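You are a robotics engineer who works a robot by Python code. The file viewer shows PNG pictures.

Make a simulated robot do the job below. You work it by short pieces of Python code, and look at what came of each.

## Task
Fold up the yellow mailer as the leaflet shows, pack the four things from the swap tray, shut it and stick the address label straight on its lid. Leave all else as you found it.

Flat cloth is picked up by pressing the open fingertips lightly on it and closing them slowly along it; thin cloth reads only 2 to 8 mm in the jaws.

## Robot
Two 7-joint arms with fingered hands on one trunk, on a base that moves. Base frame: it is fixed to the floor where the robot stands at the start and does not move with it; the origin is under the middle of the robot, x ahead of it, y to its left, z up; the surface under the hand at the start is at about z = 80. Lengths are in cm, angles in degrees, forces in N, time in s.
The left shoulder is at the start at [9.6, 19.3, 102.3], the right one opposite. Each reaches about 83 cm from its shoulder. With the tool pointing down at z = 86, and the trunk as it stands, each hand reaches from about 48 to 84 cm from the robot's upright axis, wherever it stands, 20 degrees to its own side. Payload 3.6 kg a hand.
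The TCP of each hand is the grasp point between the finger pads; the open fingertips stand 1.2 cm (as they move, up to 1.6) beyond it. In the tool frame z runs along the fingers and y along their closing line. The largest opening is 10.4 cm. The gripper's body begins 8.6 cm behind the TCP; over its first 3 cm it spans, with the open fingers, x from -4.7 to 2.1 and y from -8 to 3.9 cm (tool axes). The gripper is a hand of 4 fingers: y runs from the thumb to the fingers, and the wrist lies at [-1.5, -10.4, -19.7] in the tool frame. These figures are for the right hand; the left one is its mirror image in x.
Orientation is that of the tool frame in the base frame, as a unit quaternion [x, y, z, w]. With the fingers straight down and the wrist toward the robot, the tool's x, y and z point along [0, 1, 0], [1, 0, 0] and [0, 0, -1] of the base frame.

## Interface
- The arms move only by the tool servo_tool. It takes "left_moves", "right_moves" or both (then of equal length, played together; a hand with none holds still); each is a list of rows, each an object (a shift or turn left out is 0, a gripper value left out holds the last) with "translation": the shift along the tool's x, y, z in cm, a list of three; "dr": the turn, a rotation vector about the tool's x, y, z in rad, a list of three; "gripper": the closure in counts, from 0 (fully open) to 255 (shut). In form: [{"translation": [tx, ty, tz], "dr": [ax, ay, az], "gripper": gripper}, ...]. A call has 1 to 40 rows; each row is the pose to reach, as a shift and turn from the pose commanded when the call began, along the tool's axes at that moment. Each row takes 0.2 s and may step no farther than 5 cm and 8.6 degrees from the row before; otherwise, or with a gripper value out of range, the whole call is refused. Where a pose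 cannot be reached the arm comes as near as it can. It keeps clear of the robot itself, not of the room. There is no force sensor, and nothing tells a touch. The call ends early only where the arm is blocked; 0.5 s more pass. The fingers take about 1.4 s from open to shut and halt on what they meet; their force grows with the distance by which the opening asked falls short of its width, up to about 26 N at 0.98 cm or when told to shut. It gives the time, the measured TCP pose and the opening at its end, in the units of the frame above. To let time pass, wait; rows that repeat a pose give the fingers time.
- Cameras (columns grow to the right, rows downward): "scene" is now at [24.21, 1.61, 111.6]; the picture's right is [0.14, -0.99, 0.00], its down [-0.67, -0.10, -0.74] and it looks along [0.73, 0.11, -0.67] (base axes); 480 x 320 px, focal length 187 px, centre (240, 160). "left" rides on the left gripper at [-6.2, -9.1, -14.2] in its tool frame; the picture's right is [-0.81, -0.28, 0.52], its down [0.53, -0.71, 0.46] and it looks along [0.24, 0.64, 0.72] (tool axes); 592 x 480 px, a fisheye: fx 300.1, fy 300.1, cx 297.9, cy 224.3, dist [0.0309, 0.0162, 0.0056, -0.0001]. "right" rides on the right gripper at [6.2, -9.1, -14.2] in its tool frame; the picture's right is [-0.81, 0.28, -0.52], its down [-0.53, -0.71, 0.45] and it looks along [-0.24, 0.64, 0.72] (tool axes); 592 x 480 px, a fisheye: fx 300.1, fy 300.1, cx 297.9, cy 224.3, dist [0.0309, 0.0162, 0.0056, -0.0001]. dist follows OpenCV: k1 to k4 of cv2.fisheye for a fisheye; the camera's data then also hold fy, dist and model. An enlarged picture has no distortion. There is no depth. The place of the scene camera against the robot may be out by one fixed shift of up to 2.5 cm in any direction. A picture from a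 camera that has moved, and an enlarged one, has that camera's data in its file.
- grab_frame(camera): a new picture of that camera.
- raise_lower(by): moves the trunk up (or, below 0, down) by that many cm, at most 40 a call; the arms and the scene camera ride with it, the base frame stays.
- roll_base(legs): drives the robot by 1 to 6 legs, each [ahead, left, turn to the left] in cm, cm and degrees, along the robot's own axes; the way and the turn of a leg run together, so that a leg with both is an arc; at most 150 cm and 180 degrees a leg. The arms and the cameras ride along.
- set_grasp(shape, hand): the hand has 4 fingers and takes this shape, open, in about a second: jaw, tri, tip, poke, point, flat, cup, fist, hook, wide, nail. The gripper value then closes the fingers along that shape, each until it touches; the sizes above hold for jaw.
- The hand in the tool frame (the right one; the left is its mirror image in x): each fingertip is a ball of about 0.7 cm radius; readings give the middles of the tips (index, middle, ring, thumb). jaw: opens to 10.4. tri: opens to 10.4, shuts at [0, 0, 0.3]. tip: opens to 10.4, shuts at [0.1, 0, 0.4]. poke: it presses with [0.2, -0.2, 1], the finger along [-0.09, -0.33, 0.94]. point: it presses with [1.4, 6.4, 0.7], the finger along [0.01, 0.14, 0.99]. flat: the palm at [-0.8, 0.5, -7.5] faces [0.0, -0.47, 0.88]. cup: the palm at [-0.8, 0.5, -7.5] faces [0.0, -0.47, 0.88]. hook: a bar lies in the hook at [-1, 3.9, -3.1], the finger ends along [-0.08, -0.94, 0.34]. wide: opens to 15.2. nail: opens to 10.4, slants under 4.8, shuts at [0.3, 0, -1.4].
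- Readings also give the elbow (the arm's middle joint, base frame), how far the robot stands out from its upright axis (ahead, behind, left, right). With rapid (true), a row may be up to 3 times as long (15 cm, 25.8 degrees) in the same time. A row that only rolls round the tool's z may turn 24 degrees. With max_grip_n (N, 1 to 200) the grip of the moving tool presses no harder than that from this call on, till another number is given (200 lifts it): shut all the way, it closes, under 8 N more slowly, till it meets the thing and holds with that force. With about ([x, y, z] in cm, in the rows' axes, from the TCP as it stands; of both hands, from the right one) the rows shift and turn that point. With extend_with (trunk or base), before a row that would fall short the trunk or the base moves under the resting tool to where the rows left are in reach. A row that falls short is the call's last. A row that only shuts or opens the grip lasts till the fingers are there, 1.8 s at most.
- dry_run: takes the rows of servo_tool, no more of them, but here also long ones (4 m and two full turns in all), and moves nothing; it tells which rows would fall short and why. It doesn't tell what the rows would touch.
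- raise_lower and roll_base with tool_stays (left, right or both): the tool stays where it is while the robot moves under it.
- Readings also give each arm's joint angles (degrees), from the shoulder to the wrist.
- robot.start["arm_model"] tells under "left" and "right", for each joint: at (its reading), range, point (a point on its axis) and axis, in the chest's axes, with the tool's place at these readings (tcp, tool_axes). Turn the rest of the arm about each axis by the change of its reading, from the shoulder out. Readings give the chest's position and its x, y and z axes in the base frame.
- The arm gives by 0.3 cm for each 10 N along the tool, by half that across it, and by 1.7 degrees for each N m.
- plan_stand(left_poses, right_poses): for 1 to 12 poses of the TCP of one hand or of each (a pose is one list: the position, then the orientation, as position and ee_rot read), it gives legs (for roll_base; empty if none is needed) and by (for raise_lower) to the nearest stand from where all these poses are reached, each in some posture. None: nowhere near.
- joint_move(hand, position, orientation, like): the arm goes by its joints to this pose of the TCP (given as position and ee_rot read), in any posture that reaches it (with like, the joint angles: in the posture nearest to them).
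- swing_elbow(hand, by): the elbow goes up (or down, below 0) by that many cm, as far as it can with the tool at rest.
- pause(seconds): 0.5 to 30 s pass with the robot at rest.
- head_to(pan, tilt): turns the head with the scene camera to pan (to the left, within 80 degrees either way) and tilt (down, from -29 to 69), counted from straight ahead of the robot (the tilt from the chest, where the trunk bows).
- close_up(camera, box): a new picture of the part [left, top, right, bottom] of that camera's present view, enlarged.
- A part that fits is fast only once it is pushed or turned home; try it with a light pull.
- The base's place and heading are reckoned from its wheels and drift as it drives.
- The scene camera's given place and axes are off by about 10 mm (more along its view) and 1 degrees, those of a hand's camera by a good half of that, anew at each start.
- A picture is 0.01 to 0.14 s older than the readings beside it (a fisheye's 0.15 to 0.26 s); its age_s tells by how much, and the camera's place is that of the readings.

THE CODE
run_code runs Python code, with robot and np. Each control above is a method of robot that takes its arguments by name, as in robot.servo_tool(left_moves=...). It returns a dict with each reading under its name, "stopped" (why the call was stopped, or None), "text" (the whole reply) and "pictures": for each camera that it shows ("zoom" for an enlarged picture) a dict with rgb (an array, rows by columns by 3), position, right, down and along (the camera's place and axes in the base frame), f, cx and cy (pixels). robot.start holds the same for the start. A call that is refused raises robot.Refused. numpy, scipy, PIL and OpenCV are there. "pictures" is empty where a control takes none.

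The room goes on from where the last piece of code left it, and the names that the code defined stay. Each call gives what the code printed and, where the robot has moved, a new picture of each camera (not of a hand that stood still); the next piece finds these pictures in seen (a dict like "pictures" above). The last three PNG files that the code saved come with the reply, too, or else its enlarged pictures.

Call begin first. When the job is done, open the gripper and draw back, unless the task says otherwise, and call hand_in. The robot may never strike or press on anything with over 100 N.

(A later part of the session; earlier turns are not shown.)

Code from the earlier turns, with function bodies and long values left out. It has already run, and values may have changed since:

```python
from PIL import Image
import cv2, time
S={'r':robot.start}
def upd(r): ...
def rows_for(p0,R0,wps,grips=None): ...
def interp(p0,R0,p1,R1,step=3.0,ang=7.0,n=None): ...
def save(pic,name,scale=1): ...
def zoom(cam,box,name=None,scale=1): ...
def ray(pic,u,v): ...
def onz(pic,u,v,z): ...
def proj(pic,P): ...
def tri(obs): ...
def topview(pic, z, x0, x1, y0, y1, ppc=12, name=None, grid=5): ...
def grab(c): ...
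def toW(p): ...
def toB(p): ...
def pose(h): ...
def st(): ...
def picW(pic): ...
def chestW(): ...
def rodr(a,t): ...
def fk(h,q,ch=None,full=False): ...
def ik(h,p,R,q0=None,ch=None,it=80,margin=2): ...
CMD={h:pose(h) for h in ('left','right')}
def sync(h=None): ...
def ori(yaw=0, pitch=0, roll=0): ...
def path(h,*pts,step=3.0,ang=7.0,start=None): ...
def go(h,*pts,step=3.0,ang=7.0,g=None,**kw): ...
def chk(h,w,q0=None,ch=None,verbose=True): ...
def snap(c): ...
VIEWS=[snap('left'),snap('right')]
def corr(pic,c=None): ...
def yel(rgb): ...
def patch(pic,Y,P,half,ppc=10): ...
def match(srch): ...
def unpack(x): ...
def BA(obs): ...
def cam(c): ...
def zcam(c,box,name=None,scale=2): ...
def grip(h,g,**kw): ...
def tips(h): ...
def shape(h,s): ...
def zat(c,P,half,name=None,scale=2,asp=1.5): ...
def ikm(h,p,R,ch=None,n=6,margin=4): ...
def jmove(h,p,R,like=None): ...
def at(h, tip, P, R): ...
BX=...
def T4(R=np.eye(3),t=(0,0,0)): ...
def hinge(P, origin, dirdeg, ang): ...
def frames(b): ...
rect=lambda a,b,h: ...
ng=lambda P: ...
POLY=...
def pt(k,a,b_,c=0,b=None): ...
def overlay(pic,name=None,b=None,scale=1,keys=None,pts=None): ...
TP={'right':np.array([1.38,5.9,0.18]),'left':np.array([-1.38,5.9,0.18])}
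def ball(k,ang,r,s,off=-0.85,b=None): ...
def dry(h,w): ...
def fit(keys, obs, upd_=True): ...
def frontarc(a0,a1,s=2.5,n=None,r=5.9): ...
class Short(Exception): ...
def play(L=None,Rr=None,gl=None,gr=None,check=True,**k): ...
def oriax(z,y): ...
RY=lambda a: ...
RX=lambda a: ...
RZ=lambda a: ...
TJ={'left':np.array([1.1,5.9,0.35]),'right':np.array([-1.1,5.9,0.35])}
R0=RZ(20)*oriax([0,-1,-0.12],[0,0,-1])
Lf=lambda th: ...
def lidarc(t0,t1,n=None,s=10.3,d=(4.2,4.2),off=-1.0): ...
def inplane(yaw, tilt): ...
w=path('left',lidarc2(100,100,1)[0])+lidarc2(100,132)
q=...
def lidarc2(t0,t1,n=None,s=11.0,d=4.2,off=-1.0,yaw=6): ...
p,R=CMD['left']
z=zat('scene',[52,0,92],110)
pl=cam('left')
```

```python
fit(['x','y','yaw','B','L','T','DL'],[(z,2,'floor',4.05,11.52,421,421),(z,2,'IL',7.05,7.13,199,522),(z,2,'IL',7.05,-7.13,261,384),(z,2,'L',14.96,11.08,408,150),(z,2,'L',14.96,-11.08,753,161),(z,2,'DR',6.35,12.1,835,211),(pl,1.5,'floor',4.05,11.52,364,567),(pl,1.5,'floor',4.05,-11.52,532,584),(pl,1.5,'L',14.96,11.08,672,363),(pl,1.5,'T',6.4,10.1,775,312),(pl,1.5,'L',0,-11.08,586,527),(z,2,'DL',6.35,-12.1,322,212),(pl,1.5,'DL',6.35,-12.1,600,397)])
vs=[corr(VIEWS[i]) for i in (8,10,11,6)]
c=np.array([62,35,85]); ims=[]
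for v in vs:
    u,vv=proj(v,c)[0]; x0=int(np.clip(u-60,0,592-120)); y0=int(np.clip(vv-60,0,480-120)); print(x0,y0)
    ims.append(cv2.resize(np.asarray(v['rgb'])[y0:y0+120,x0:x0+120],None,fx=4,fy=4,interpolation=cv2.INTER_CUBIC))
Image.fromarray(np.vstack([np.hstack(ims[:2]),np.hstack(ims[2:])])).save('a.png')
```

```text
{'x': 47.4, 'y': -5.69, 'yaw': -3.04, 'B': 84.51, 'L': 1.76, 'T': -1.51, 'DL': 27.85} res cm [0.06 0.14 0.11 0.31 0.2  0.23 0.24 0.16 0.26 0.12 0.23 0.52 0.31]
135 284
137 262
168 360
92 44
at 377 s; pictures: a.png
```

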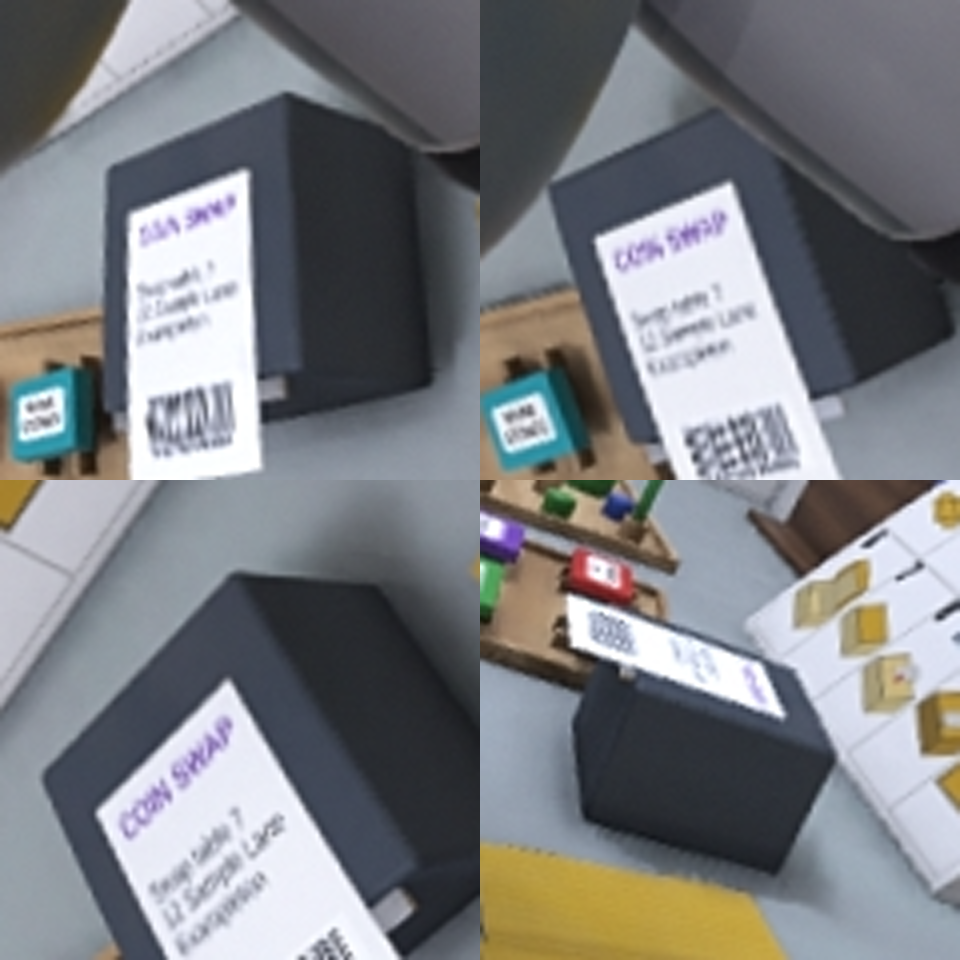

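```python
offs=[(135,284,0,0),(137,262,480,0),(168,360,0,480),(92,44,480,480)]
def O(i,u,v): x0,y0,a,b=offs[i]; return (vs[i],x0+(u-a+.5)/4-.5,y0+(v-b+.5)/4-.5)
for n,o in {'top rear right':[O(0,287,92),O(2,234,572),O(3,836,752)],'top rear left':[O(0,107,167),O(1,550,187),O(2,42,776)],'top front right':[O(0,301,368),O(1,858,380),O(2,418,862)],
 'bottom front right':[O(0,431,382),O(1,953,333),O(3,582,818)],'bottom rear right':[O(2,378,584),O(3,778,873)],
 'label rear right':[O(0,248,170),O(1,732,182),O(2,229,678),O(3,786,718)],'label rear left':[O(0,129,213),O(1,594,239),O(2,95,812),O(3,758,660)],'label front right':[O(0,262,469),O(3,571,647)]}.items():
    P,e=tri(o); print(n,P,np.round(e,2))
def two(a,b,l1,l2,out):
    d=b-a;L=min(np.linalg.norm(d),l1+l2-1e-3);u=d/np.linalg.norm(d);x=(l1*l1-l2*l2+L*L)/(2*L);h=np.sqrt(max(l1*l1-x*x,0));n=out-u*(out@u);n/=np.linalg.norm(n);return a+u*x+n*h
def handpts(h,ft=None):
    ft=np.array(S['r'][h+'_fingertips'] if ft is None else ft,float).copy()
    if h=='left': ft[:,0]*=-1
    out=[]
    def seg(a,b,r0,r1,tag):
        a=np.array(a,float);b=np.array(b,float)
        for t in np.linspace(0,1,int(np.linalg.norm(b-a)/0.9)+2): out.append((*(a+(b-a)*t),r0+(r1-r0)*t,tag))
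    for i,m in enumerate([(0.9,3.0,-6.8),(-1.1,3.3,-6.5),(-3.1,2.8,-7.0)]):
        m=np.array(m);j=two(m,ft[i],4.0,3.7,np.array([0,1,0.5]));seg(m,j,.85,.85,i);seg(j,ft[i],.8,.7,i)
        seg(m+[0,-.9,-1.0],(-1.5+(m[0]+1.1)*.7,-5.5,-14),1.5,1.9,4)
    c=np.array([0.3,-3.6,-9.5]);j=two(c,ft[3],7.6,2.8,np.array([0.2,-1,0.2]));seg(c,c+(j-c)*.5,1.9,1.6,3);seg(c+(j-c)*.5,j,1.1,.95,3);seg(j,ft[3],.9,.75,3)
    seg((-1.5,-7,-15.3),(-1.5,-10.4,-19.7),2.9,3.1,5);out.append((-1.5,-13.7,-24.1,4.6,5));seg((6.4,-9.6,-14.8),(6.6,-10.2,-15.5),1.7,1.7,6);seg((6,-10,-15.5),(1,-9,-17),.7,.7,6)
    A=np.array(out)
    if h=='left': A[:,0]*=-1
    return A
TAG=['index','middle','ring','thumb','palm','wrist','camera']
def boxdist(P,lo,hi):
    q=np.maximum(np.array(lo)-P,P-np.array(hi)); return np.linalg.norm(np.maximum(q,0),axis=1)+np.minimum(q.max(1),0)
OBS={'table':([41.15,-34.4,70],[99,140,80]),'dispenser':([53.5,28.3,80],[69,41,88]),'label':([50,31,87],[55,39,88]),'leaflet':([77,30,80],[97,70,107])}
def polydist(P2,poly):
    poly=np.array(poly,float);a=poly;b=np.roll(poly,-1,0);d=b-a
    t=np.clip(((P2[:,None]-a)*d).sum(-1)/(d*d).sum(-1),0,1);D=np.linalg.norm(P2[:,None]-a-t[...,None]*d,axis=-1).min(1)
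    cr=d[:,0]*(P2[:,None,1]-a[:,1])-d[:,1]*(P2[:,None,0]-a[:,0]);ins=(cr>=0).all(1)|(cr<=0).all(1)
    return np.where(ins,0,D)
def clear(h,w,bs=None,ft=None,thr=0.5,other=None,skip=()):
    A=handpts(h,ft);res={}
    oh='left' if h=='right' else 'right'; B=handpts(oh)
    for i,(p,R) in enumerate(w):
        P=p+R.apply(A[:,:3]); D={k:boxdist(P,*v)-A[:,3] for k,v in OBS.items()}
        b=BX if bs is None else bs[i]
        for k,T in frames(b).items():
            if k in skip: continue
            Q=(P-T[:3,3])@T[:3,:3]; D[k]=np.hypot(polydist(Q[:,:2],POLY[k]),Q[:,2])-A[:,3]-0.12
        op,oR=CMD[oh] if other is None else other[min(i,len(other)-1)]
        D['otherhand']=(np.linalg.norm(P[:,None]-(op+oR.apply(B[:,:3])),axis=-1)-B[:,3]).min(1)-A[:,3]
        for k,d in D.items():
            for t in range(7):
                m=d[A[:,4]==t].min()
                if m<thr and m<res.get((k,TAG[t]),(9,))[0]: res[(k,TAG[t])]=(round(float(m),1),i)
    print(h,len(w),'rows; near:',{f'{a}/{b}':v for (a,b),v in res.items()})
    return res
def drawhand(pic,h,name,scale=2):
    A=handpts(h);p,R=pose(h);P=p+R.apply(A[:,:3]);im=np.ascontiguousarray(cv2.resize(np.asarray(pic['rgb']),None,fx=scale,fy=scale))
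    for (u,v),Q,r in zip((proj(pic,P)+.5)*scale,P,A[:,3]): cv2.circle(im,(int(u),int(v)),int(r*pic['f']*scale/((Q-pic['position'])@pic['along'])),(0,255,0),1)
    Image.fromarray(im).save(name)
drawhand(zat('scene',pose('left')[0]+np.array([-6,12,0]),60),'left','a.png')
drawhand(zat('left',pose('right')[0]+np.array([-6,0,8]),90),'right','b.png',1.3)
```

```text
top rear right [65.43 28.74 87.64] [0.11 0.07 0.05]
top rear left [66.82 40.05 87.76] [0.17 0.1  0.13]
top front right [55.02 30.07 87.5 ] [0.14 0.08 0.11]
bottom front right [55.11 30.44 80.23] [0.12 0.06 0.08]
bottom rear right [65.45 28.63 80.41] [0.04 0.04]
label rear right [63.19 31.17 87.73] [0.16 0.01 0.11 0.07]
label rear left [64.03 38.63 87.86] [0.13 0.08 0.1  0.16]
label front right [52.12 33.11 87.36] [0.05 0.05]
at 377 s; pictures: a.png, b.png
```

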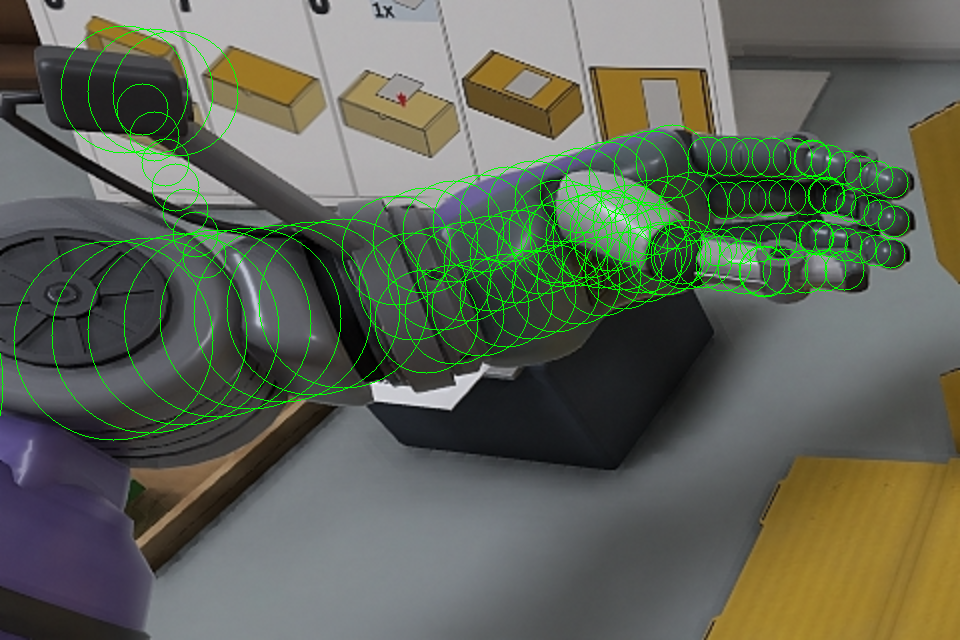

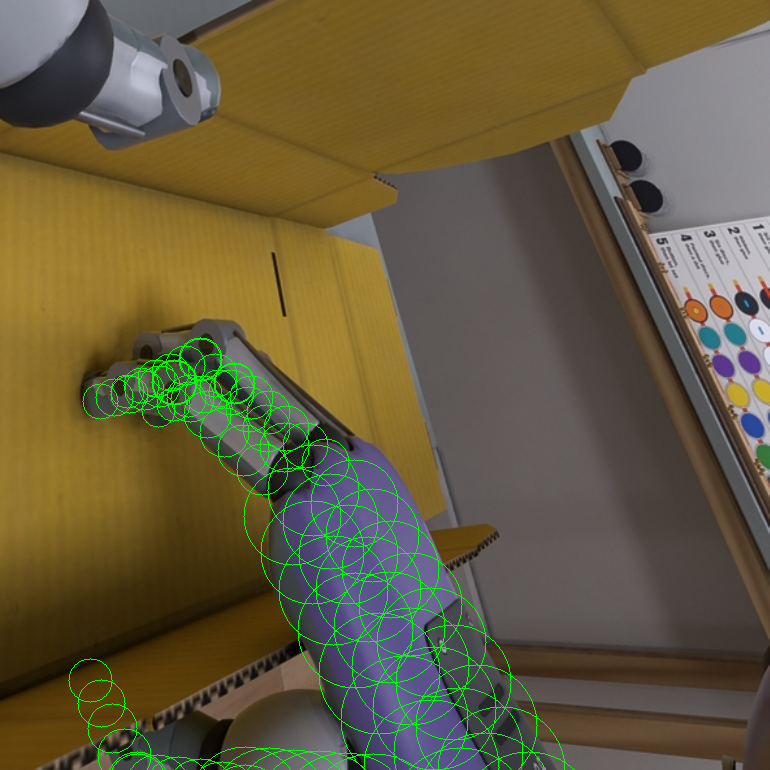

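```python
def handpts(h,ft=None):
    ft=np.array(S['r'][h+'_fingertips'] if ft is None else ft,float).copy()
    if h=='left': ft[:,0]*=-1
    out=[]
    def seg(a,b,r0,r1,tag):
        a=np.array(a,float);b=np.array(b,float)
        for t in np.linspace(0,1,int(np.linalg.norm(b-a)/0.9)+2): out.append((*(a+(b-a)*t),r0+(r1-r0)*t,tag))
    for i,m in enumerate([(0.9,3.1,-7.3),(-1.1,3.4,-7.0),(-3.1,2.9,-7.5)]):
        m=np.array(m);d=ft[i]-m;o=np.array([0,d[2],-d[1]]);j=two(m,ft[i],4.4,4.1 if np.linalg.norm(d)>6 else 3.5,o);seg(m,j,.85,.85,i);seg(j,ft[i],.85,.7,i)
        seg(m+[0,-.7,-0.9],(-1.5+(m[0]+1.1)*.7,-5.5,-14),1.4,1.9,4)
    c=np.array([0.3,-3.6,-9.5]);d=ft[3]-c;j=two(c,ft[3],7.8,2.8,np.array([0.2,-d[2],d[1]]));seg(c,c+(j-c)*.5,1.9,1.6,3);seg(c+(j-c)*.5,j,1.1,1.0,3);seg(j,ft[3],.9,.75,3)
    seg((-1.5,-7,-15.3),(-1.5,-10.4,-19.7),3.3,3.4,5);out.append((-1.5,-13.7,-24.1,5.2,5));seg((6.4,-9.6,-14.8),(6.9,-10.8,-16),1.7,1.7,6);seg((6,-10,-15.5),(1,-9,-17),.7,.7,6)
    A=np.array(out)
    if h=='left': A[:,0]*=-1
    return A
OBS['dispenser']=([54,28.6,80],[67,42,87.7]); OBS['label']=([51.8,32.8,87],[55,41,87.9])
go('left',CMD['left'][0]+np.array([-4,4,3]),quiet=True)
shape('left','point'); upd(robot.pause(seconds=1)); print(S['r']['left_fingertips'])
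TP['left']=np.array(S['r']['left_fingertips'][0])
def eararc(h,k,a0,a1,yawf,pitchf,r=6.0,hh=4.0,n=None,off=-0.85):
    sg=1 if POLY[k][0][1]>0 else -1; w=[];bs=[]
    for a in np.linspace(a0,a1,n or int(abs(a1-a0)/8)+2):
        b=dict(BX);b[k]=a; P=pt(k,r,sg*hh,off,b)
        w.append(at(h,TP[h],P,ori(BX['yaw']+yawf(a),pitchf(a)))); b=dict(b); b[k]=max(a,BX[k]); bs.append(b)
    return w,bs
I=lambda xs,ys:(lambda a:float(np.interp(a,xs,ys)))
wF,bF=eararc('left','eFL',-10,128,I([0,128],[-45,-85]),I([0,128],[35,32])); _,q=chk('left',[wF[0]],[60,50,-50,110,80,-40,0]); chk('left',wF,q); clear('left',wF,bF)
BX['eFL']=90
wB,bB=eararc('left','eBL',-10,128,I([0,128],[-75,-62]),I([0,60,128],[28,32,38]),r=6.3,hh=3.6); _,q=chk('left',[wB[0]],[60,50,-50,110,80,-40,0]); chk('left',wB,q); clear('left',wB,bB)
BX['eFL']=0
```

```text
[[-1.43, 6.27, 0.05], [0.99, -0.71, -5.64], [2.5, -0.92, -6.26], [-1.69, 3.07, -2.68]]
left worst 0.00 cm 0.0 deg q [ 26.  84. -48. 127.  66.  16. -15.]
left worst 0.01 cm 0.0 deg q [ 94.  53. -95.  89. -21.  44.  75.]
left 19 rows; near: {'eFL/index': (0.0, 2)}
left worst 0.00 cm 0.0 deg q [ 75.  37. -40.  57. 117. -72. -87.]
left worst 0.02 cm 0.0 deg q [ 48.  46. -37.  99. 115. -35. -73.]
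left 19 rows; near: {'dispenser/wrist': (-0.2, 3), 'label/wrist': (-0.1, 5), 'eBL/index': (-0.2, 2), 'eFL/thumb': (-0.2, 18)}
at 381 s; pictures: scene, left
```

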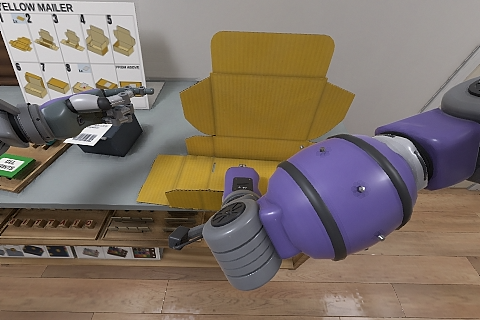

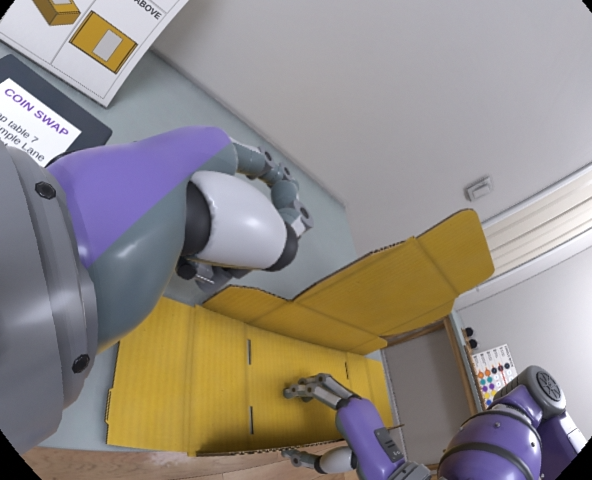

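```python
def safe(h,*pts,thr=0.3,allow=(),step=3.0,**k):
    w=path(h,*pts,step=step); res=clear(h,w,thr=thr)
    bad=[kk for kk in res if kk[0] not in allow]
    if bad: raise Short('too close: %s'%bad)
    return play(L=w,**k) if h=='left' else play(Rr=w,**k)
wF,bF=eararc('left','eFL',-12,128,I([0,128],[-50,-85]),I([0,128],[28,28]))
clear('left',wF,bF)
p0,R_=wF[0]
safe('left',([48,20,98],ori(-60,25)),(p0+np.array([-1,3,8]),R_),(p0+np.array([-0.5,0,0]),R_),quiet=True)
play(L=wF)
BX['eFL']=128
z=zat('scene',[46,6,84],50); overlay(z,'a.png',scale=1.6)
play(L=wF[::-1][:9])
BX['eFL']=90
z=zat('scene',[46,6,84],50); overlay(z,'b.png',scale=1.6)
```

```text
left 19 rows; near: {'eFL/index': (0.0, 2)}
left 23 rows; near: {}
left at [47.56  9.04 81.22] err [0.64 0.24 0.37] 0.9 deg w 9.57
left at [45.59 15.24 81.01] err [0.16 0.06 0.15] 0.1 deg w 9.57
at 393 s; pictures: scene, left, a.png, b.png
```

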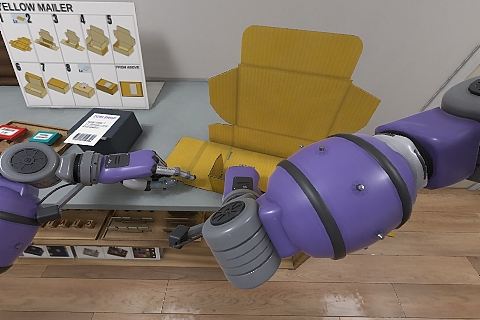

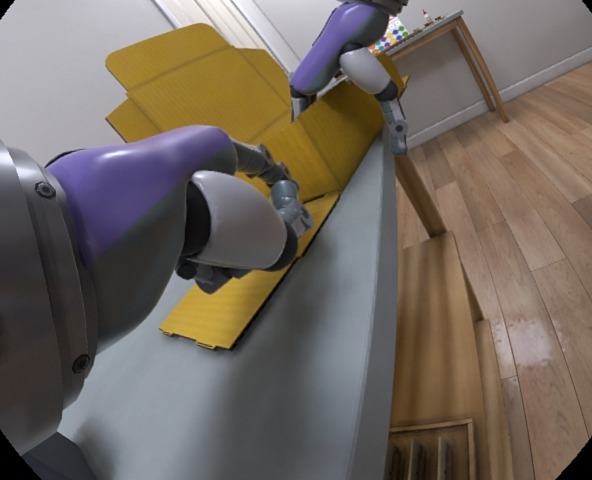

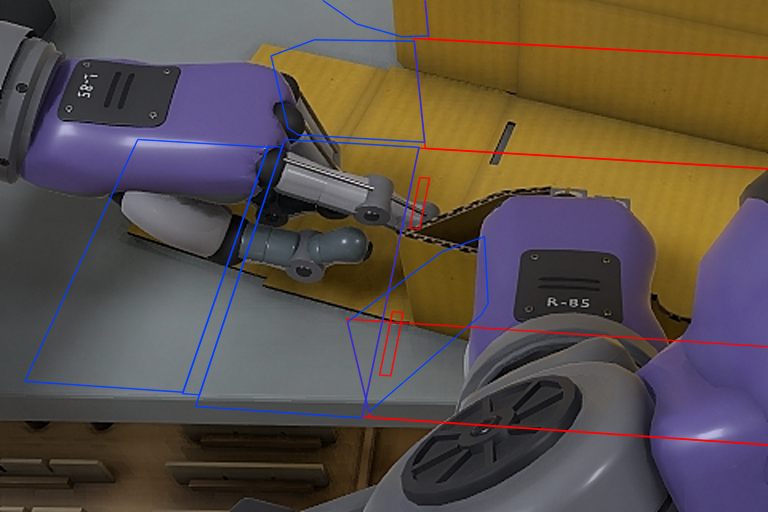

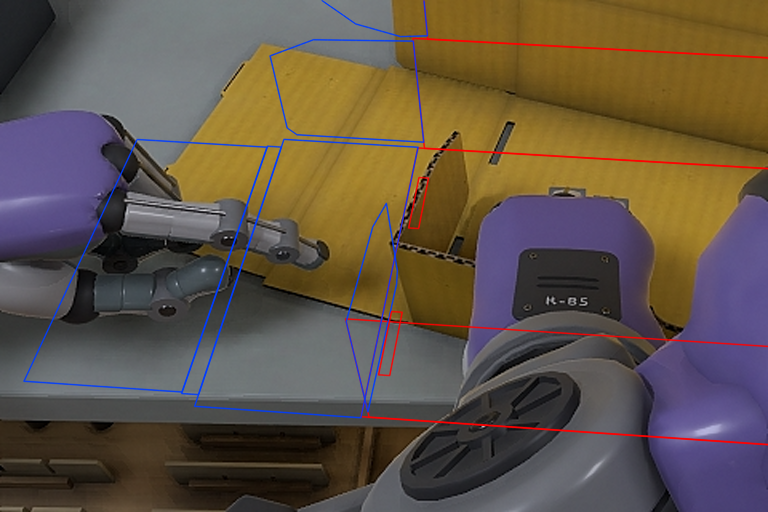

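```python
go('left',CMD['left'][0]+np.array([-1,3,2]),(CMD['left'][0]+np.array([2,4,16]),ori(-70,10)),quiet=True)
z=zat('scene',[50,-5,88],115); save(z,'a.png',2)
pl=cam('left'); save(pl,'b.png',1.6)
```

```text
at 395 s; pictures: scene, left, a.png, b.png
```

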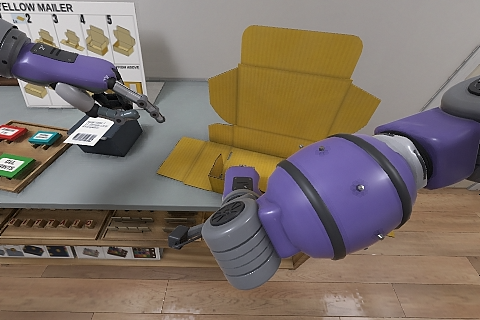

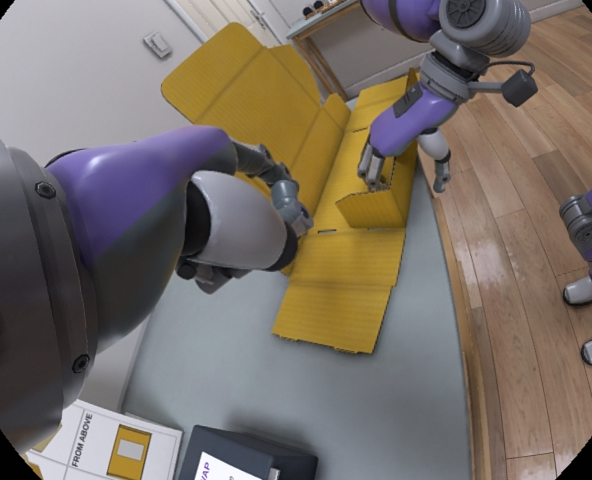

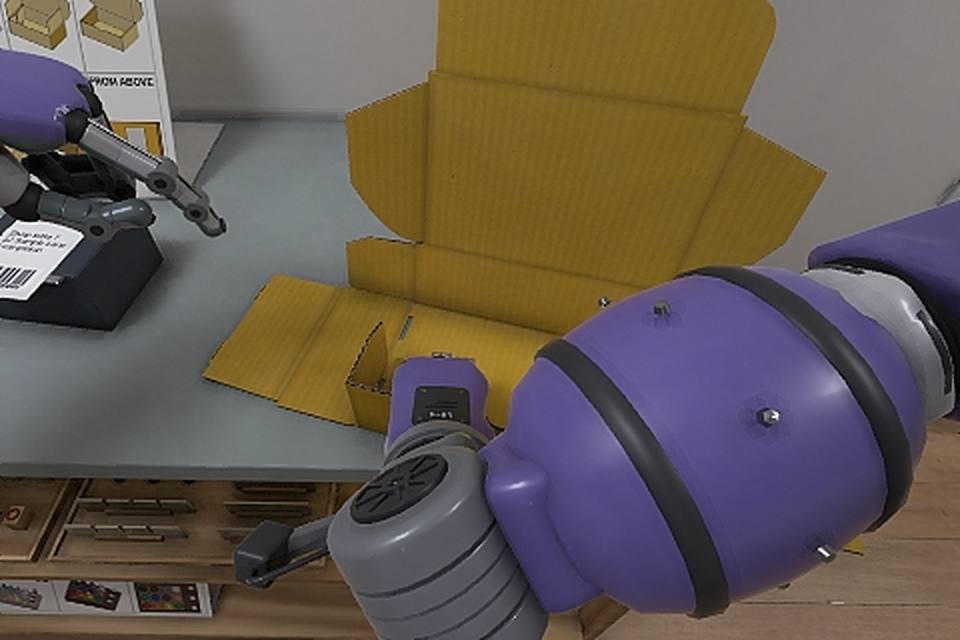

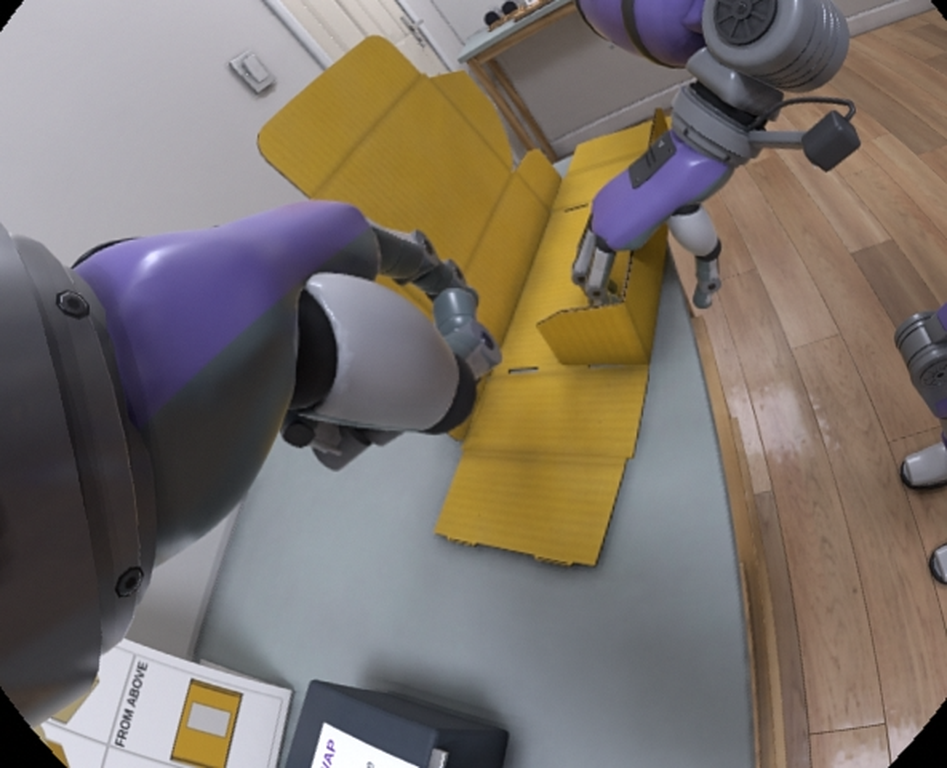

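```python
BX.update(yaw=-19,x=49,y=-8)
fit(['x','y','yaw','B','L','F','eFL'],[(z,2,'floor',4.05,11.52,406,328),(z,2,'IL',7.05,7.13,204,377),(z,2,'IL',7.05,-7.13,274,275),(z,2,'L',14.96,11.08,429,71),(z,2,'L',14.96,-11.08,746,116),(z,2,'L',0,11.08,420,242),(pl,1.6,'floor',4.05,11.52,523,370),(pl,1.6,'floor',4.05,-11.52,576,208),(pl,1.6,'IL',7.05,7.13,596,565),(pl,1.6,'IL',7.05,-7.13,436,534),(pl,1.6,'eFL',7.25,5.7,537,324),(z,2,'eFL',7.25,5.7,383,323),(z,2,'eFL',0,7.1,347,383),(pl,1.6,'eFL',0,7.1,625,304),(pl,1.6,'L',0,-11.08,512,171)])
Pg=pt('F',4.4,6.5); Rg=ori(BX['yaw'],-4); print(Pg)
go('right',CMD['right'][0]+np.array([0,0,2]),(CMD['right'][0]+np.array([1.5,0,11]),ori(-8,-5)),quiet=True,step=2)
safe('right',(Pg+np.array([1,0,6.5]),ori(BX['yaw'],-8)),quiet=True)
safe('right',(Pg,Rg),step=1.5)
grip('right',255,max_grip_n=26)
bb=dict(BX); bb.update(x=51,y=-5,yaw=0)
go('right',(pt('F',4.4,6.5,0,bb),ori(0,-4)),step=0.6,ang=2)
BX.update(bb)
overlay(cam('left'),'a.png',scale=1.6)
```

```text
{'x': 49.23, 'y': -8.45, 'yaw': -15.48, 'B': 85.36, 'L': -2.7, 'F': 84.32, 'eFL': 91.46} res cm [0.04 0.2  0.36 0.06 0.35 0.4  0.36 0.27 0.24 0.15 0.04 0.19 0.14 0.29 0.44]
[ 39.65 -12.54  84.5 ]
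right at [44.74 -0.54 90.89] err [ 0.28 -0.26 -0.17] 0.4 deg w 6.0
right 5 rows; near: {}
right 5 rows; near: {}
right at [ 39.69 -12.83  84.45] err [ 0.04 -0.28 -0.05] 0.3 deg w 6.0
right at [ 39.69 -12.8   84.46] err [ 0.04 -0.26 -0.04] 0.4 deg w 0.0
right at [ 42.91 -11.74  84.46] err [ 0.05 -0.24 -0.04] 0.5 deg w 0.0
at 405 s; pictures: scene, right, a.png
```

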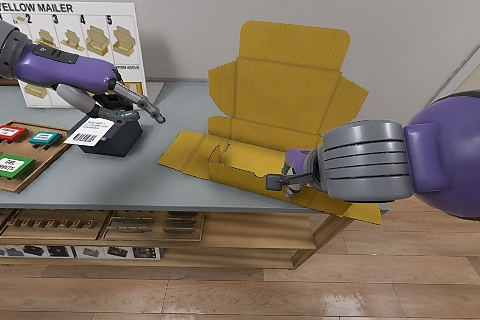

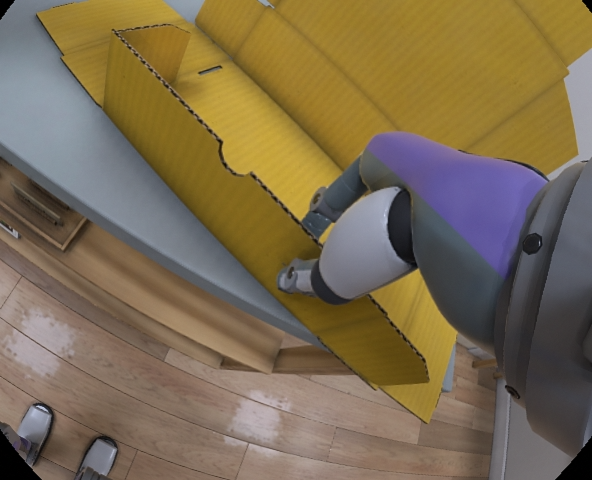

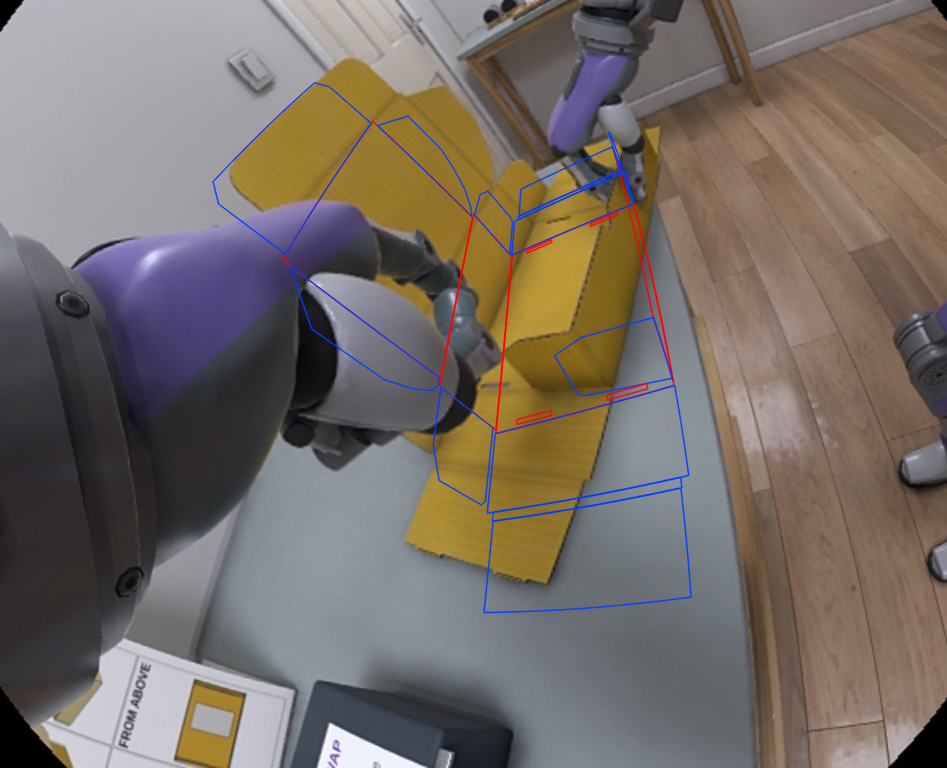

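```python
pl=cam('left');pr=cam('right');BX.update(yaw=-16,x=52.5,y=-7)
fit(['x','y','yaw','F'],[(pl,1.6,'floor',4.05,11.52,495,385),(pl,1.6,'floor',4.05,-11.52,558,220),(pl,1.6,'IL',7.05,7.13,547,583),(pl,1.6,'IL',7.05,-7.13,406,542),(pr,1,'floor',4.05,11.52,210,70),(pr,1,'eFL',0,7.1,113,31),(pr,1,'F',7.28,0,236,157),(pr,1,'IR',7.05,-7.13,429,423)])
P0=pt('F',6.0,-7.5,1.6); Rp=ori(-60,-8)
bb=dict(BX); piv=pt('F',4.4,6.5); d=RZ(-BX['yaw']).apply(np.array([BX['x'],BX['y'],piv[2]])-piv); bb.update(x=piv[0]+d[0],y=piv[1]+d[1],yaw=0)
P1=pt('F',6.0,-7.5,0.8,bb); print(P0,P1,bb['x'],bb['y'])
safe('left',at('left',TP['left'],P0+np.array([0,0,7]),Rp),at('left',TP['left'],P0,Rp),thr=0.1,quiet=True)
go('left',at('left',TP['left'],P1,Rp),step=0.8)
go('left',at('left',TP['left'],P1+np.array([1,0,0]),Rp),at('left',TP['left'],P1+np.array([1,4,9]),Rp),quiet=True)
BX.update(bb)
pr=cam('right');overlay(pr,'a.png',scale=1.6)
```

```text
{'x': 52.15, 'y': -7.59, 'yaw': -16.69, 'F': 90.99} res cm [0.38 0.36 0.21 0.23 0.4  0.29 0.31 0.34]
[48.56  1.31 86.09] [43.81  2.37 86.11] 50.60506915533358 -5.129343660496003
left 8 rows; near: {}
left at [42.09  8.28 87.06] err [ 0.14 -0.18  0.03] 0.3 deg w 0.0
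at 411 s; pictures: scene, left, a.png
```

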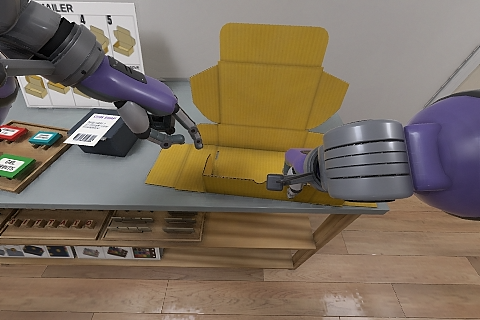

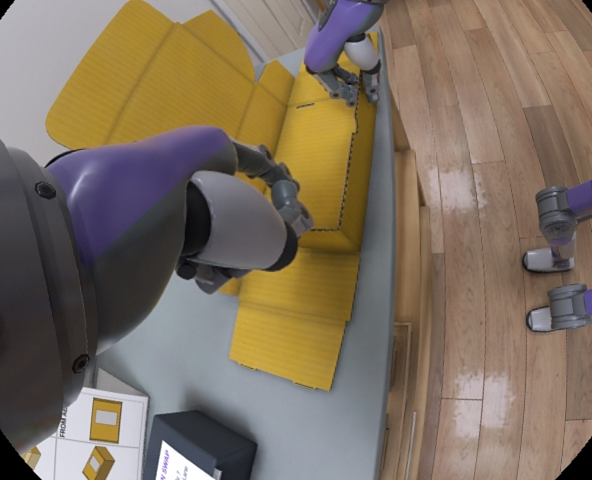

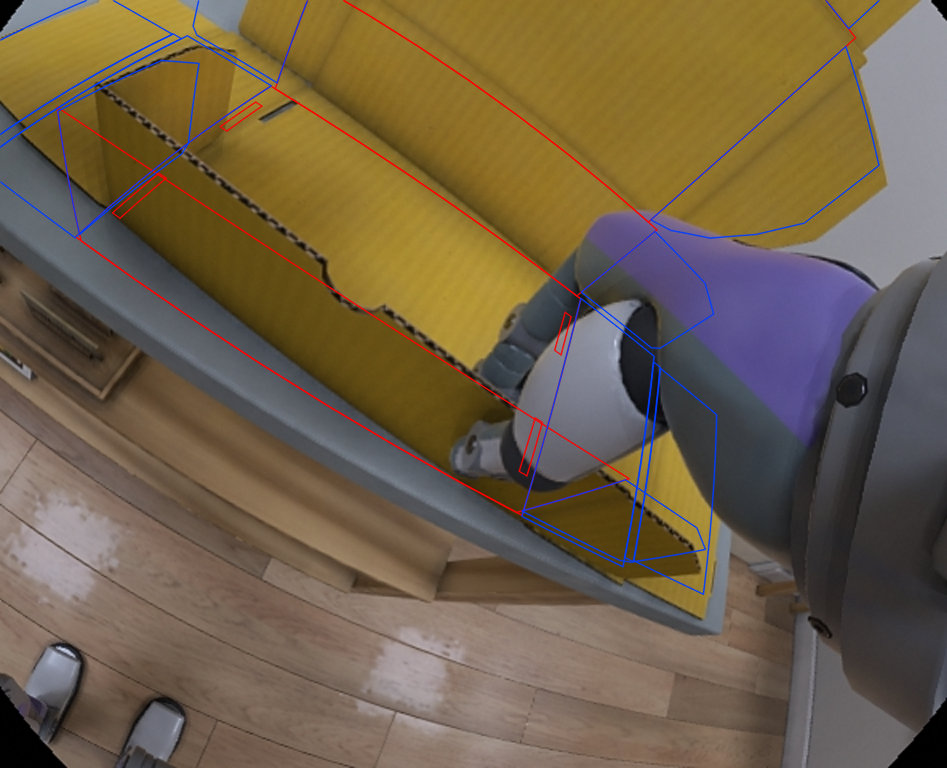

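```python
from scipy.optimize import minimize
def ymask(pic):
    hsv=cv2.cvtColor(np.asarray(pic['rgb']).astype(np.uint8),cv2.COLOR_RGB2HSV).astype(int)
    m=((hsv[...,0]>=18)&(hsv[...,0]<=30)&(hsv[...,1]>140)&(hsv[...,2]>28)).astype(np.uint8)
    return cv2.morphologyEx(m,cv2.MORPH_CLOSE,np.ones((3,3),np.uint8))
def robotmask(pic):
    H,W_=np.asarray(pic['rgb']).shape[:2]; m=np.zeros((H,W_),np.uint8)
    for h in ('left','right'):
        A=handpts(h);p,R=pose(h);P=p+R.apply(A[:,:3]);r=A[:,3]+0.5
        J=fk(h,S['r'][h+'_joint angles'],full=True)[2]
        P=np.vstack([P,np.linspace(J[5],J[3],12),np.linspace(J[3],J[1],10)]);r=np.r_[r,np.full(12,7.),np.full(10,7.)]
        for Q,rr in zip(P,r):
            d=Q-pic['position'];D=np.linalg.norm(d)
            if D<rr*1.05 or (d@pic['along'])<0.2*D: continue
            u=d/D;a=np.cross(u,[0.1,0.2,1]);a/=np.linalg.norm(a);b=np.cross(u,a);t=np.linspace(0,6.28,12)[:,None];s=rr/D
            X=pic['position']+10*(u*np.sqrt(1-s*s)+s*(a*np.cos(t)+b*np.sin(t)))
            if pic.get('model')!='fisheye' and ((X-pic['position'])@pic['along']).min()<1: continue
            cv2.fillConvexPoly(m,cv2.convexHull(proj(pic,X).astype(np.int32)),1)
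    if pic.get('model')=='fisheye':
        m[np.asarray(pic['rgb']).sum(-1)<12]=1
        if pic['cam']=='right': m[130:,430:]=1
        else: m[130:,:170]=1
    X=np.array([[77,30,80],[77,70,80],[88,70,108],[88,30,108]],float); X=np.concatenate([np.linspace(X[i],X[(i+1)%4],6) for i in range(4)])
    lm=np.zeros_like(m)
    if ((X-pic['position'])@pic['along']).min()>1: cv2.fillPoly(lm,[proj(pic,X).astype(np.int32)],1)
    return m,lm
_EP={k:(lambda P:np.concatenate([np.linspace(P[i],P[i+1],4,endpoint=False) for i in range(len(P)-1)]))(np.array(P+[P[0]],float)) for k,P in POLY.items()}
def modelmask(pic,b,shape_):
    m=np.zeros(shape_,np.uint8); f=frames(b); X=[];idx=[0]
    for k,Q in _EP.items(): X.append(Q@f[k][:3,:2].T+f[k][:3,3]); idx.append(idx[-1]+len(Q))
    uv=np.clip(proj(pic,np.concatenate(X))*16,-3e4,3e4).astype(np.int32)
    for i in range(len(idx)-1): cv2.fillPoly(m,[uv[idx[i]:idx[i+1]]],1,8,4)
    return m
def autofit(keys=('x','y','yaw'),cams=('scene','left','right'),show=None,extra=[]):
    D=[]
    for c in cams:
        pic=zat('scene',[BX['x']+3,BX['y'],88],115) if c=='scene' else cam(c); pic['cam']=c
        y=ymask(pic); rm,lm=robotmask(pic)
        w=(np.linalg.norm(np.array([BX['x'],BX['y'],84])-pic['position'])/pic['f'])**2
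        near=cv2.dilate(modelmask(pic,BX,y.shape),np.ones((61,61),np.uint8))
        G=np.where(y==1,-1.0*(near*(1-lm)),np.where(rm==1,0,1.0)).astype(np.float32)*w
        D.append((pic,G))
    sc=np.array([1.0 if k in 'xyz' else 2.0 if k=='yaw' else 5.0 for k in keys]); x0=np.array([BX[k] for k in keys],float)
    def cost(x):
        b=dict(BX);b.update(zip(keys,x0+x*sc)); return sum(float((modelmask(p,b,G.shape)*G).sum()) for p,G in D)+0.05*(x@x)
    x=np.zeros(len(keys))
    for s in (1.0,0.3): x=minimize(cost,x,method='Nelder-Mead',options=dict(initial_simplex=np.vstack([x,x+s*np.eye(len(x))]),xatol=0.02,fatol=0.1,maxfev=60*len(x))).x
    BX.update({k:float(v) for k,v in zip(keys,x0+x*sc)}); print({k:round(BX[k],2) for k in keys})
    if show:
        ims=[overlay(p,scale=560/np.asarray(p['rgb']).shape[0]) for p,G in D if p['cam'] in show]
        Image.fromarray(np.hstack([i[:558] for i in ims])).save('fit.png')
    return {p['cam']:p for p,G in D}
t0=time.time(); BX['yaw']=-5; PIC=autofit(('x','y','yaw','B','L'),show=('scene','left')); print(time.time()-t0)
```

```text
{'x': 51.46, 'y': -5.98, 'yaw': -5.38, 'B': 82.84, 'L': -5.03}
8.945687294006348
at 411 s; pictures: fit.png
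```

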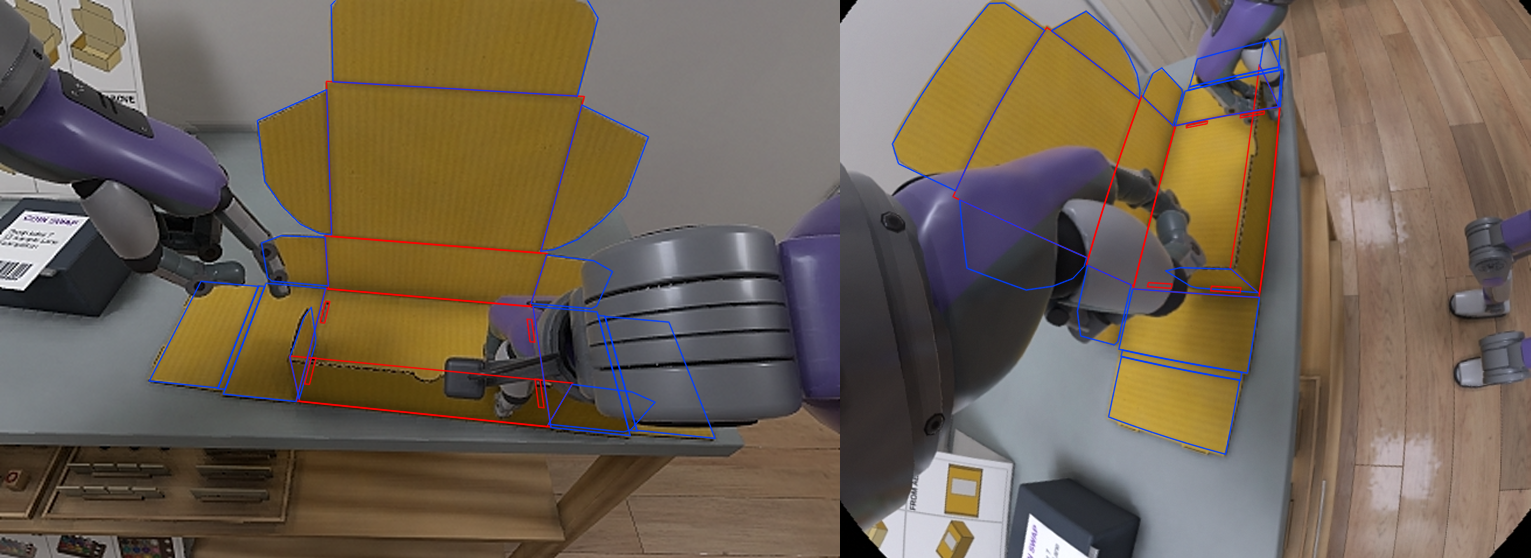

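```python
grip('right',120,quiet=True)
tr=np.array(S['r']['right_fingertips']); print(tr)
Rs=ori(BX['yaw']+5,22); Ps=pt('F',4.8,-7.6,-1.1); ws=at('right',tr[3],Ps,Rs); print(Ps,ws[0])
def backarc(a0,a1,n=None,off=-0.95):
    w=[];bs=[]
    for a in np.linspace(a0,a1,n or int(abs(a1-a0)/5)+2):
        b=dict(BX);b['B']=a; w.append(at('left',TP['left'],pt('B',6.1,10.2,off,b),RZ(BX['yaw'])*RY(np.interp(a,[75,110],[12,0]))*ori(-88,np.interp(a,[75,135],[14,18])))); b=dict(b); b['B']=max(a,BX['B']); bs.append(b)
    return w,bs
wB,bB=backarc(70,136)
_,q=chk('left',path('left',wB[0])); chk('left',wB,q); clear('left',wB,bB,other=[ws])
chk('right',path('right',ws)); clear('right',[ws]*len(bB),bB,other=wB)
```

```text
[[ 0.63  3.46  0.4 ]
 [-1.09  3.42  0.38]
 [-2.68  3.51  0.08]
 [ 0.04 -3.55  0.26]]
[43.49  2.4  84.94] [46.68  2.34 86.51]
left worst 4.31 cm 0.7 deg q [102.  11. -49.  18. 100. -88. -87.]
left worst 4.99 cm 5.9 deg q [105.  33. -92.  56. 143. -65. -92.]
left 15 rows; near: {'eBL/thumb': (-0.2, 3), 'B/index': (0.1, 14), 'L/index': (0.2, 3), 'DL/index': (0.2, 3)}
right worst 0.00 cm 0.0 deg q [ 109.   18. -109.  125.   14. -102.  111.]
right 15 rows; near: {'F/thumb': (0.2, 0), 'L/middle': (-0.9, 13), 'L/ring': (-0.9, 14), 'L/index': (-0.9, 14), 'L/palm': (-1.5, 14), 'T/palm': (-0.4, 14)}
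at 413 s; pictures: scene, right
```

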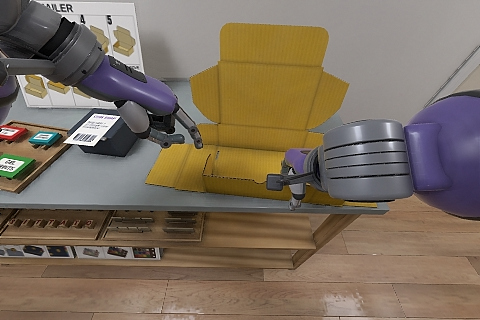

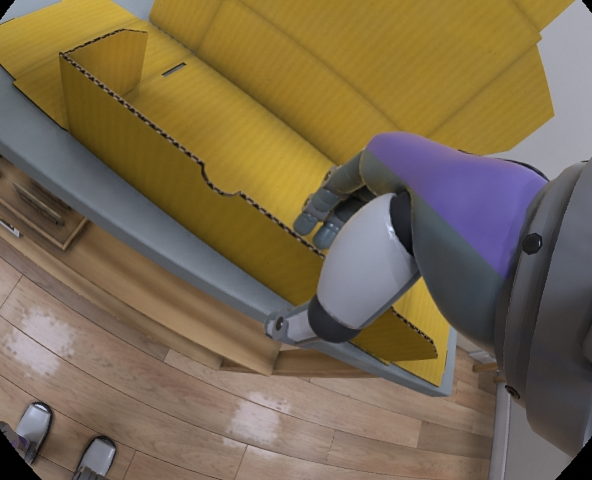

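```python
go('right',CMD['right'][0]+np.array([0.5,0,7]),quiet=True)
def hold(h,x,s,yaw,depth=0.55,g=0,hz=12):
    Rh=ori(BX['yaw']+yaw,0); P=pt('floor',x,s,0); P[2]=81.25
    safe(h,(P+np.array([0,0,hz]),Rh),quiet=True,gl=g if h=='left' else None,gr=g if h=='right' else None)
    safe(h,P+np.array([0,0,1]),quiet=True)
    go(h,P-np.array([0,0,depth]),step=0.55); print(tips(h)[:,2])
hold('right',-1.2,-1.0,78)
best=[]
for y0,p0 in [(-70,15),(-75,18),(-65,20)]:
    wB,bB=eararc('left','eBL',-12,128,I([0,128],[y0,-65]),I([0,60,128],[p0,p0+6,32]),r=6.3,hh=3.2); _,q=chk('left',path('left',wB[0])); chk('left',wB,q); clear('left',wB,bB)
```

```text
right 11 rows; near: {}
right 4 rows; near: {}
right at [50.25 -7.1  81.92] err [ 0.08 -0.24 -0.33] 0.7 deg w 9.9
right at [50.23 -7.09 81.18] err [ 0.07 -0.22  0.48] 1.2 deg w 9.79
[80.95 81.   81.34 80.92]
left worst 0.01 cm 0.0 deg q [ 83.  26. -30.  48.  89. -78. -77.]
left worst 0.02 cm 0.0 deg q [ 54.  29. -22.  86.  94. -60. -66.]
left 19 rows; near: {'eBL/index': (-0.4, 2), 'eFL/thumb': (0.3, 18)}
left worst 0.01 cm 0.0 deg q [ 89.  21. -30.  31.  92. -83. -90.]
left worst 0.02 cm 0.0 deg q [ 54.  29. -22.  86.  94. -60. -66.]
left 19 rows; near: {'eBL/index': (-0.4, 2), 'eFL/thumb': (0.3, 18)}
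left worst 0.01 cm 0.0 deg q [ 76.  28. -26.  55.  92. -73. -74.]
left worst 0.01 cm 0.0 deg q [ 54.  29. -22.  86.  94. -60. -66.]
left 19 rows; near: {'eBL/index': (-0.5, 2), 'eFL/thumb': (0.3, 18)}
at 419 s; pictures: scene, right
```

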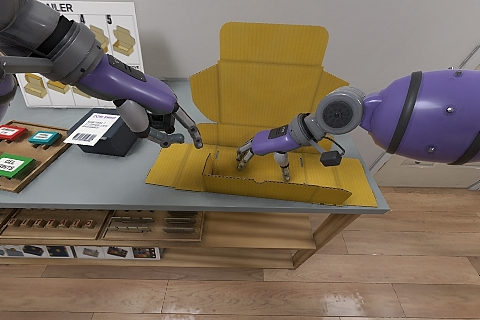

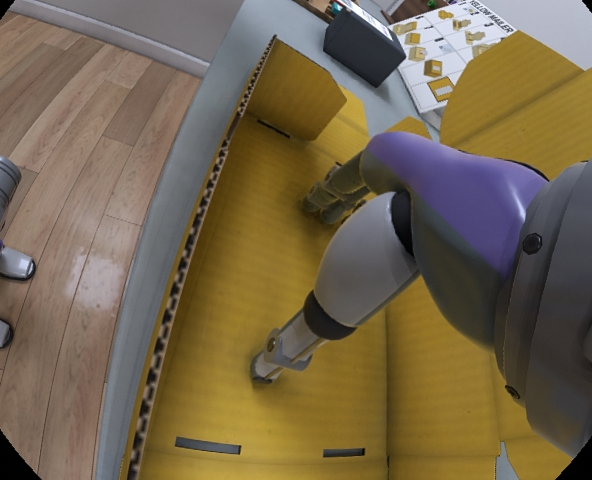

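```python
wB,bB=eararc('left','eBL',-16,126,I([0,128],[-72,-65]),I([0,60,128],[17,24,32]),r=6.3,hh=3.2)
p0,R_=wB[0]
safe('left',(p0+np.array([-4,5,10]),R_),(p0+np.array([0,3.5,2]),R_),(p0,R_),thr=0.1,quiet=True)
play(L=wB)
BX['eBL']=126
z=zat('scene',[54,4,84],45); overlay(z,'a.png',scale=1.6)
play(L=wB[::-1][:8])
BX['eBL']=90
z=zat('scene',[54,4,84],45); overlay(z,'b.png',scale=1.6)
```

```text
left 13 rows; near: {}
left at [54.66  8.12 80.81] err [0.29 0.07 0.08] 0.3 deg w 9.6
left at [55.34 14.2  81.32] err [ 0.29 -0.06 -0.05] 0.2 deg w 9.6
at 430 s; pictures: scene, left, a.png, b.png
```

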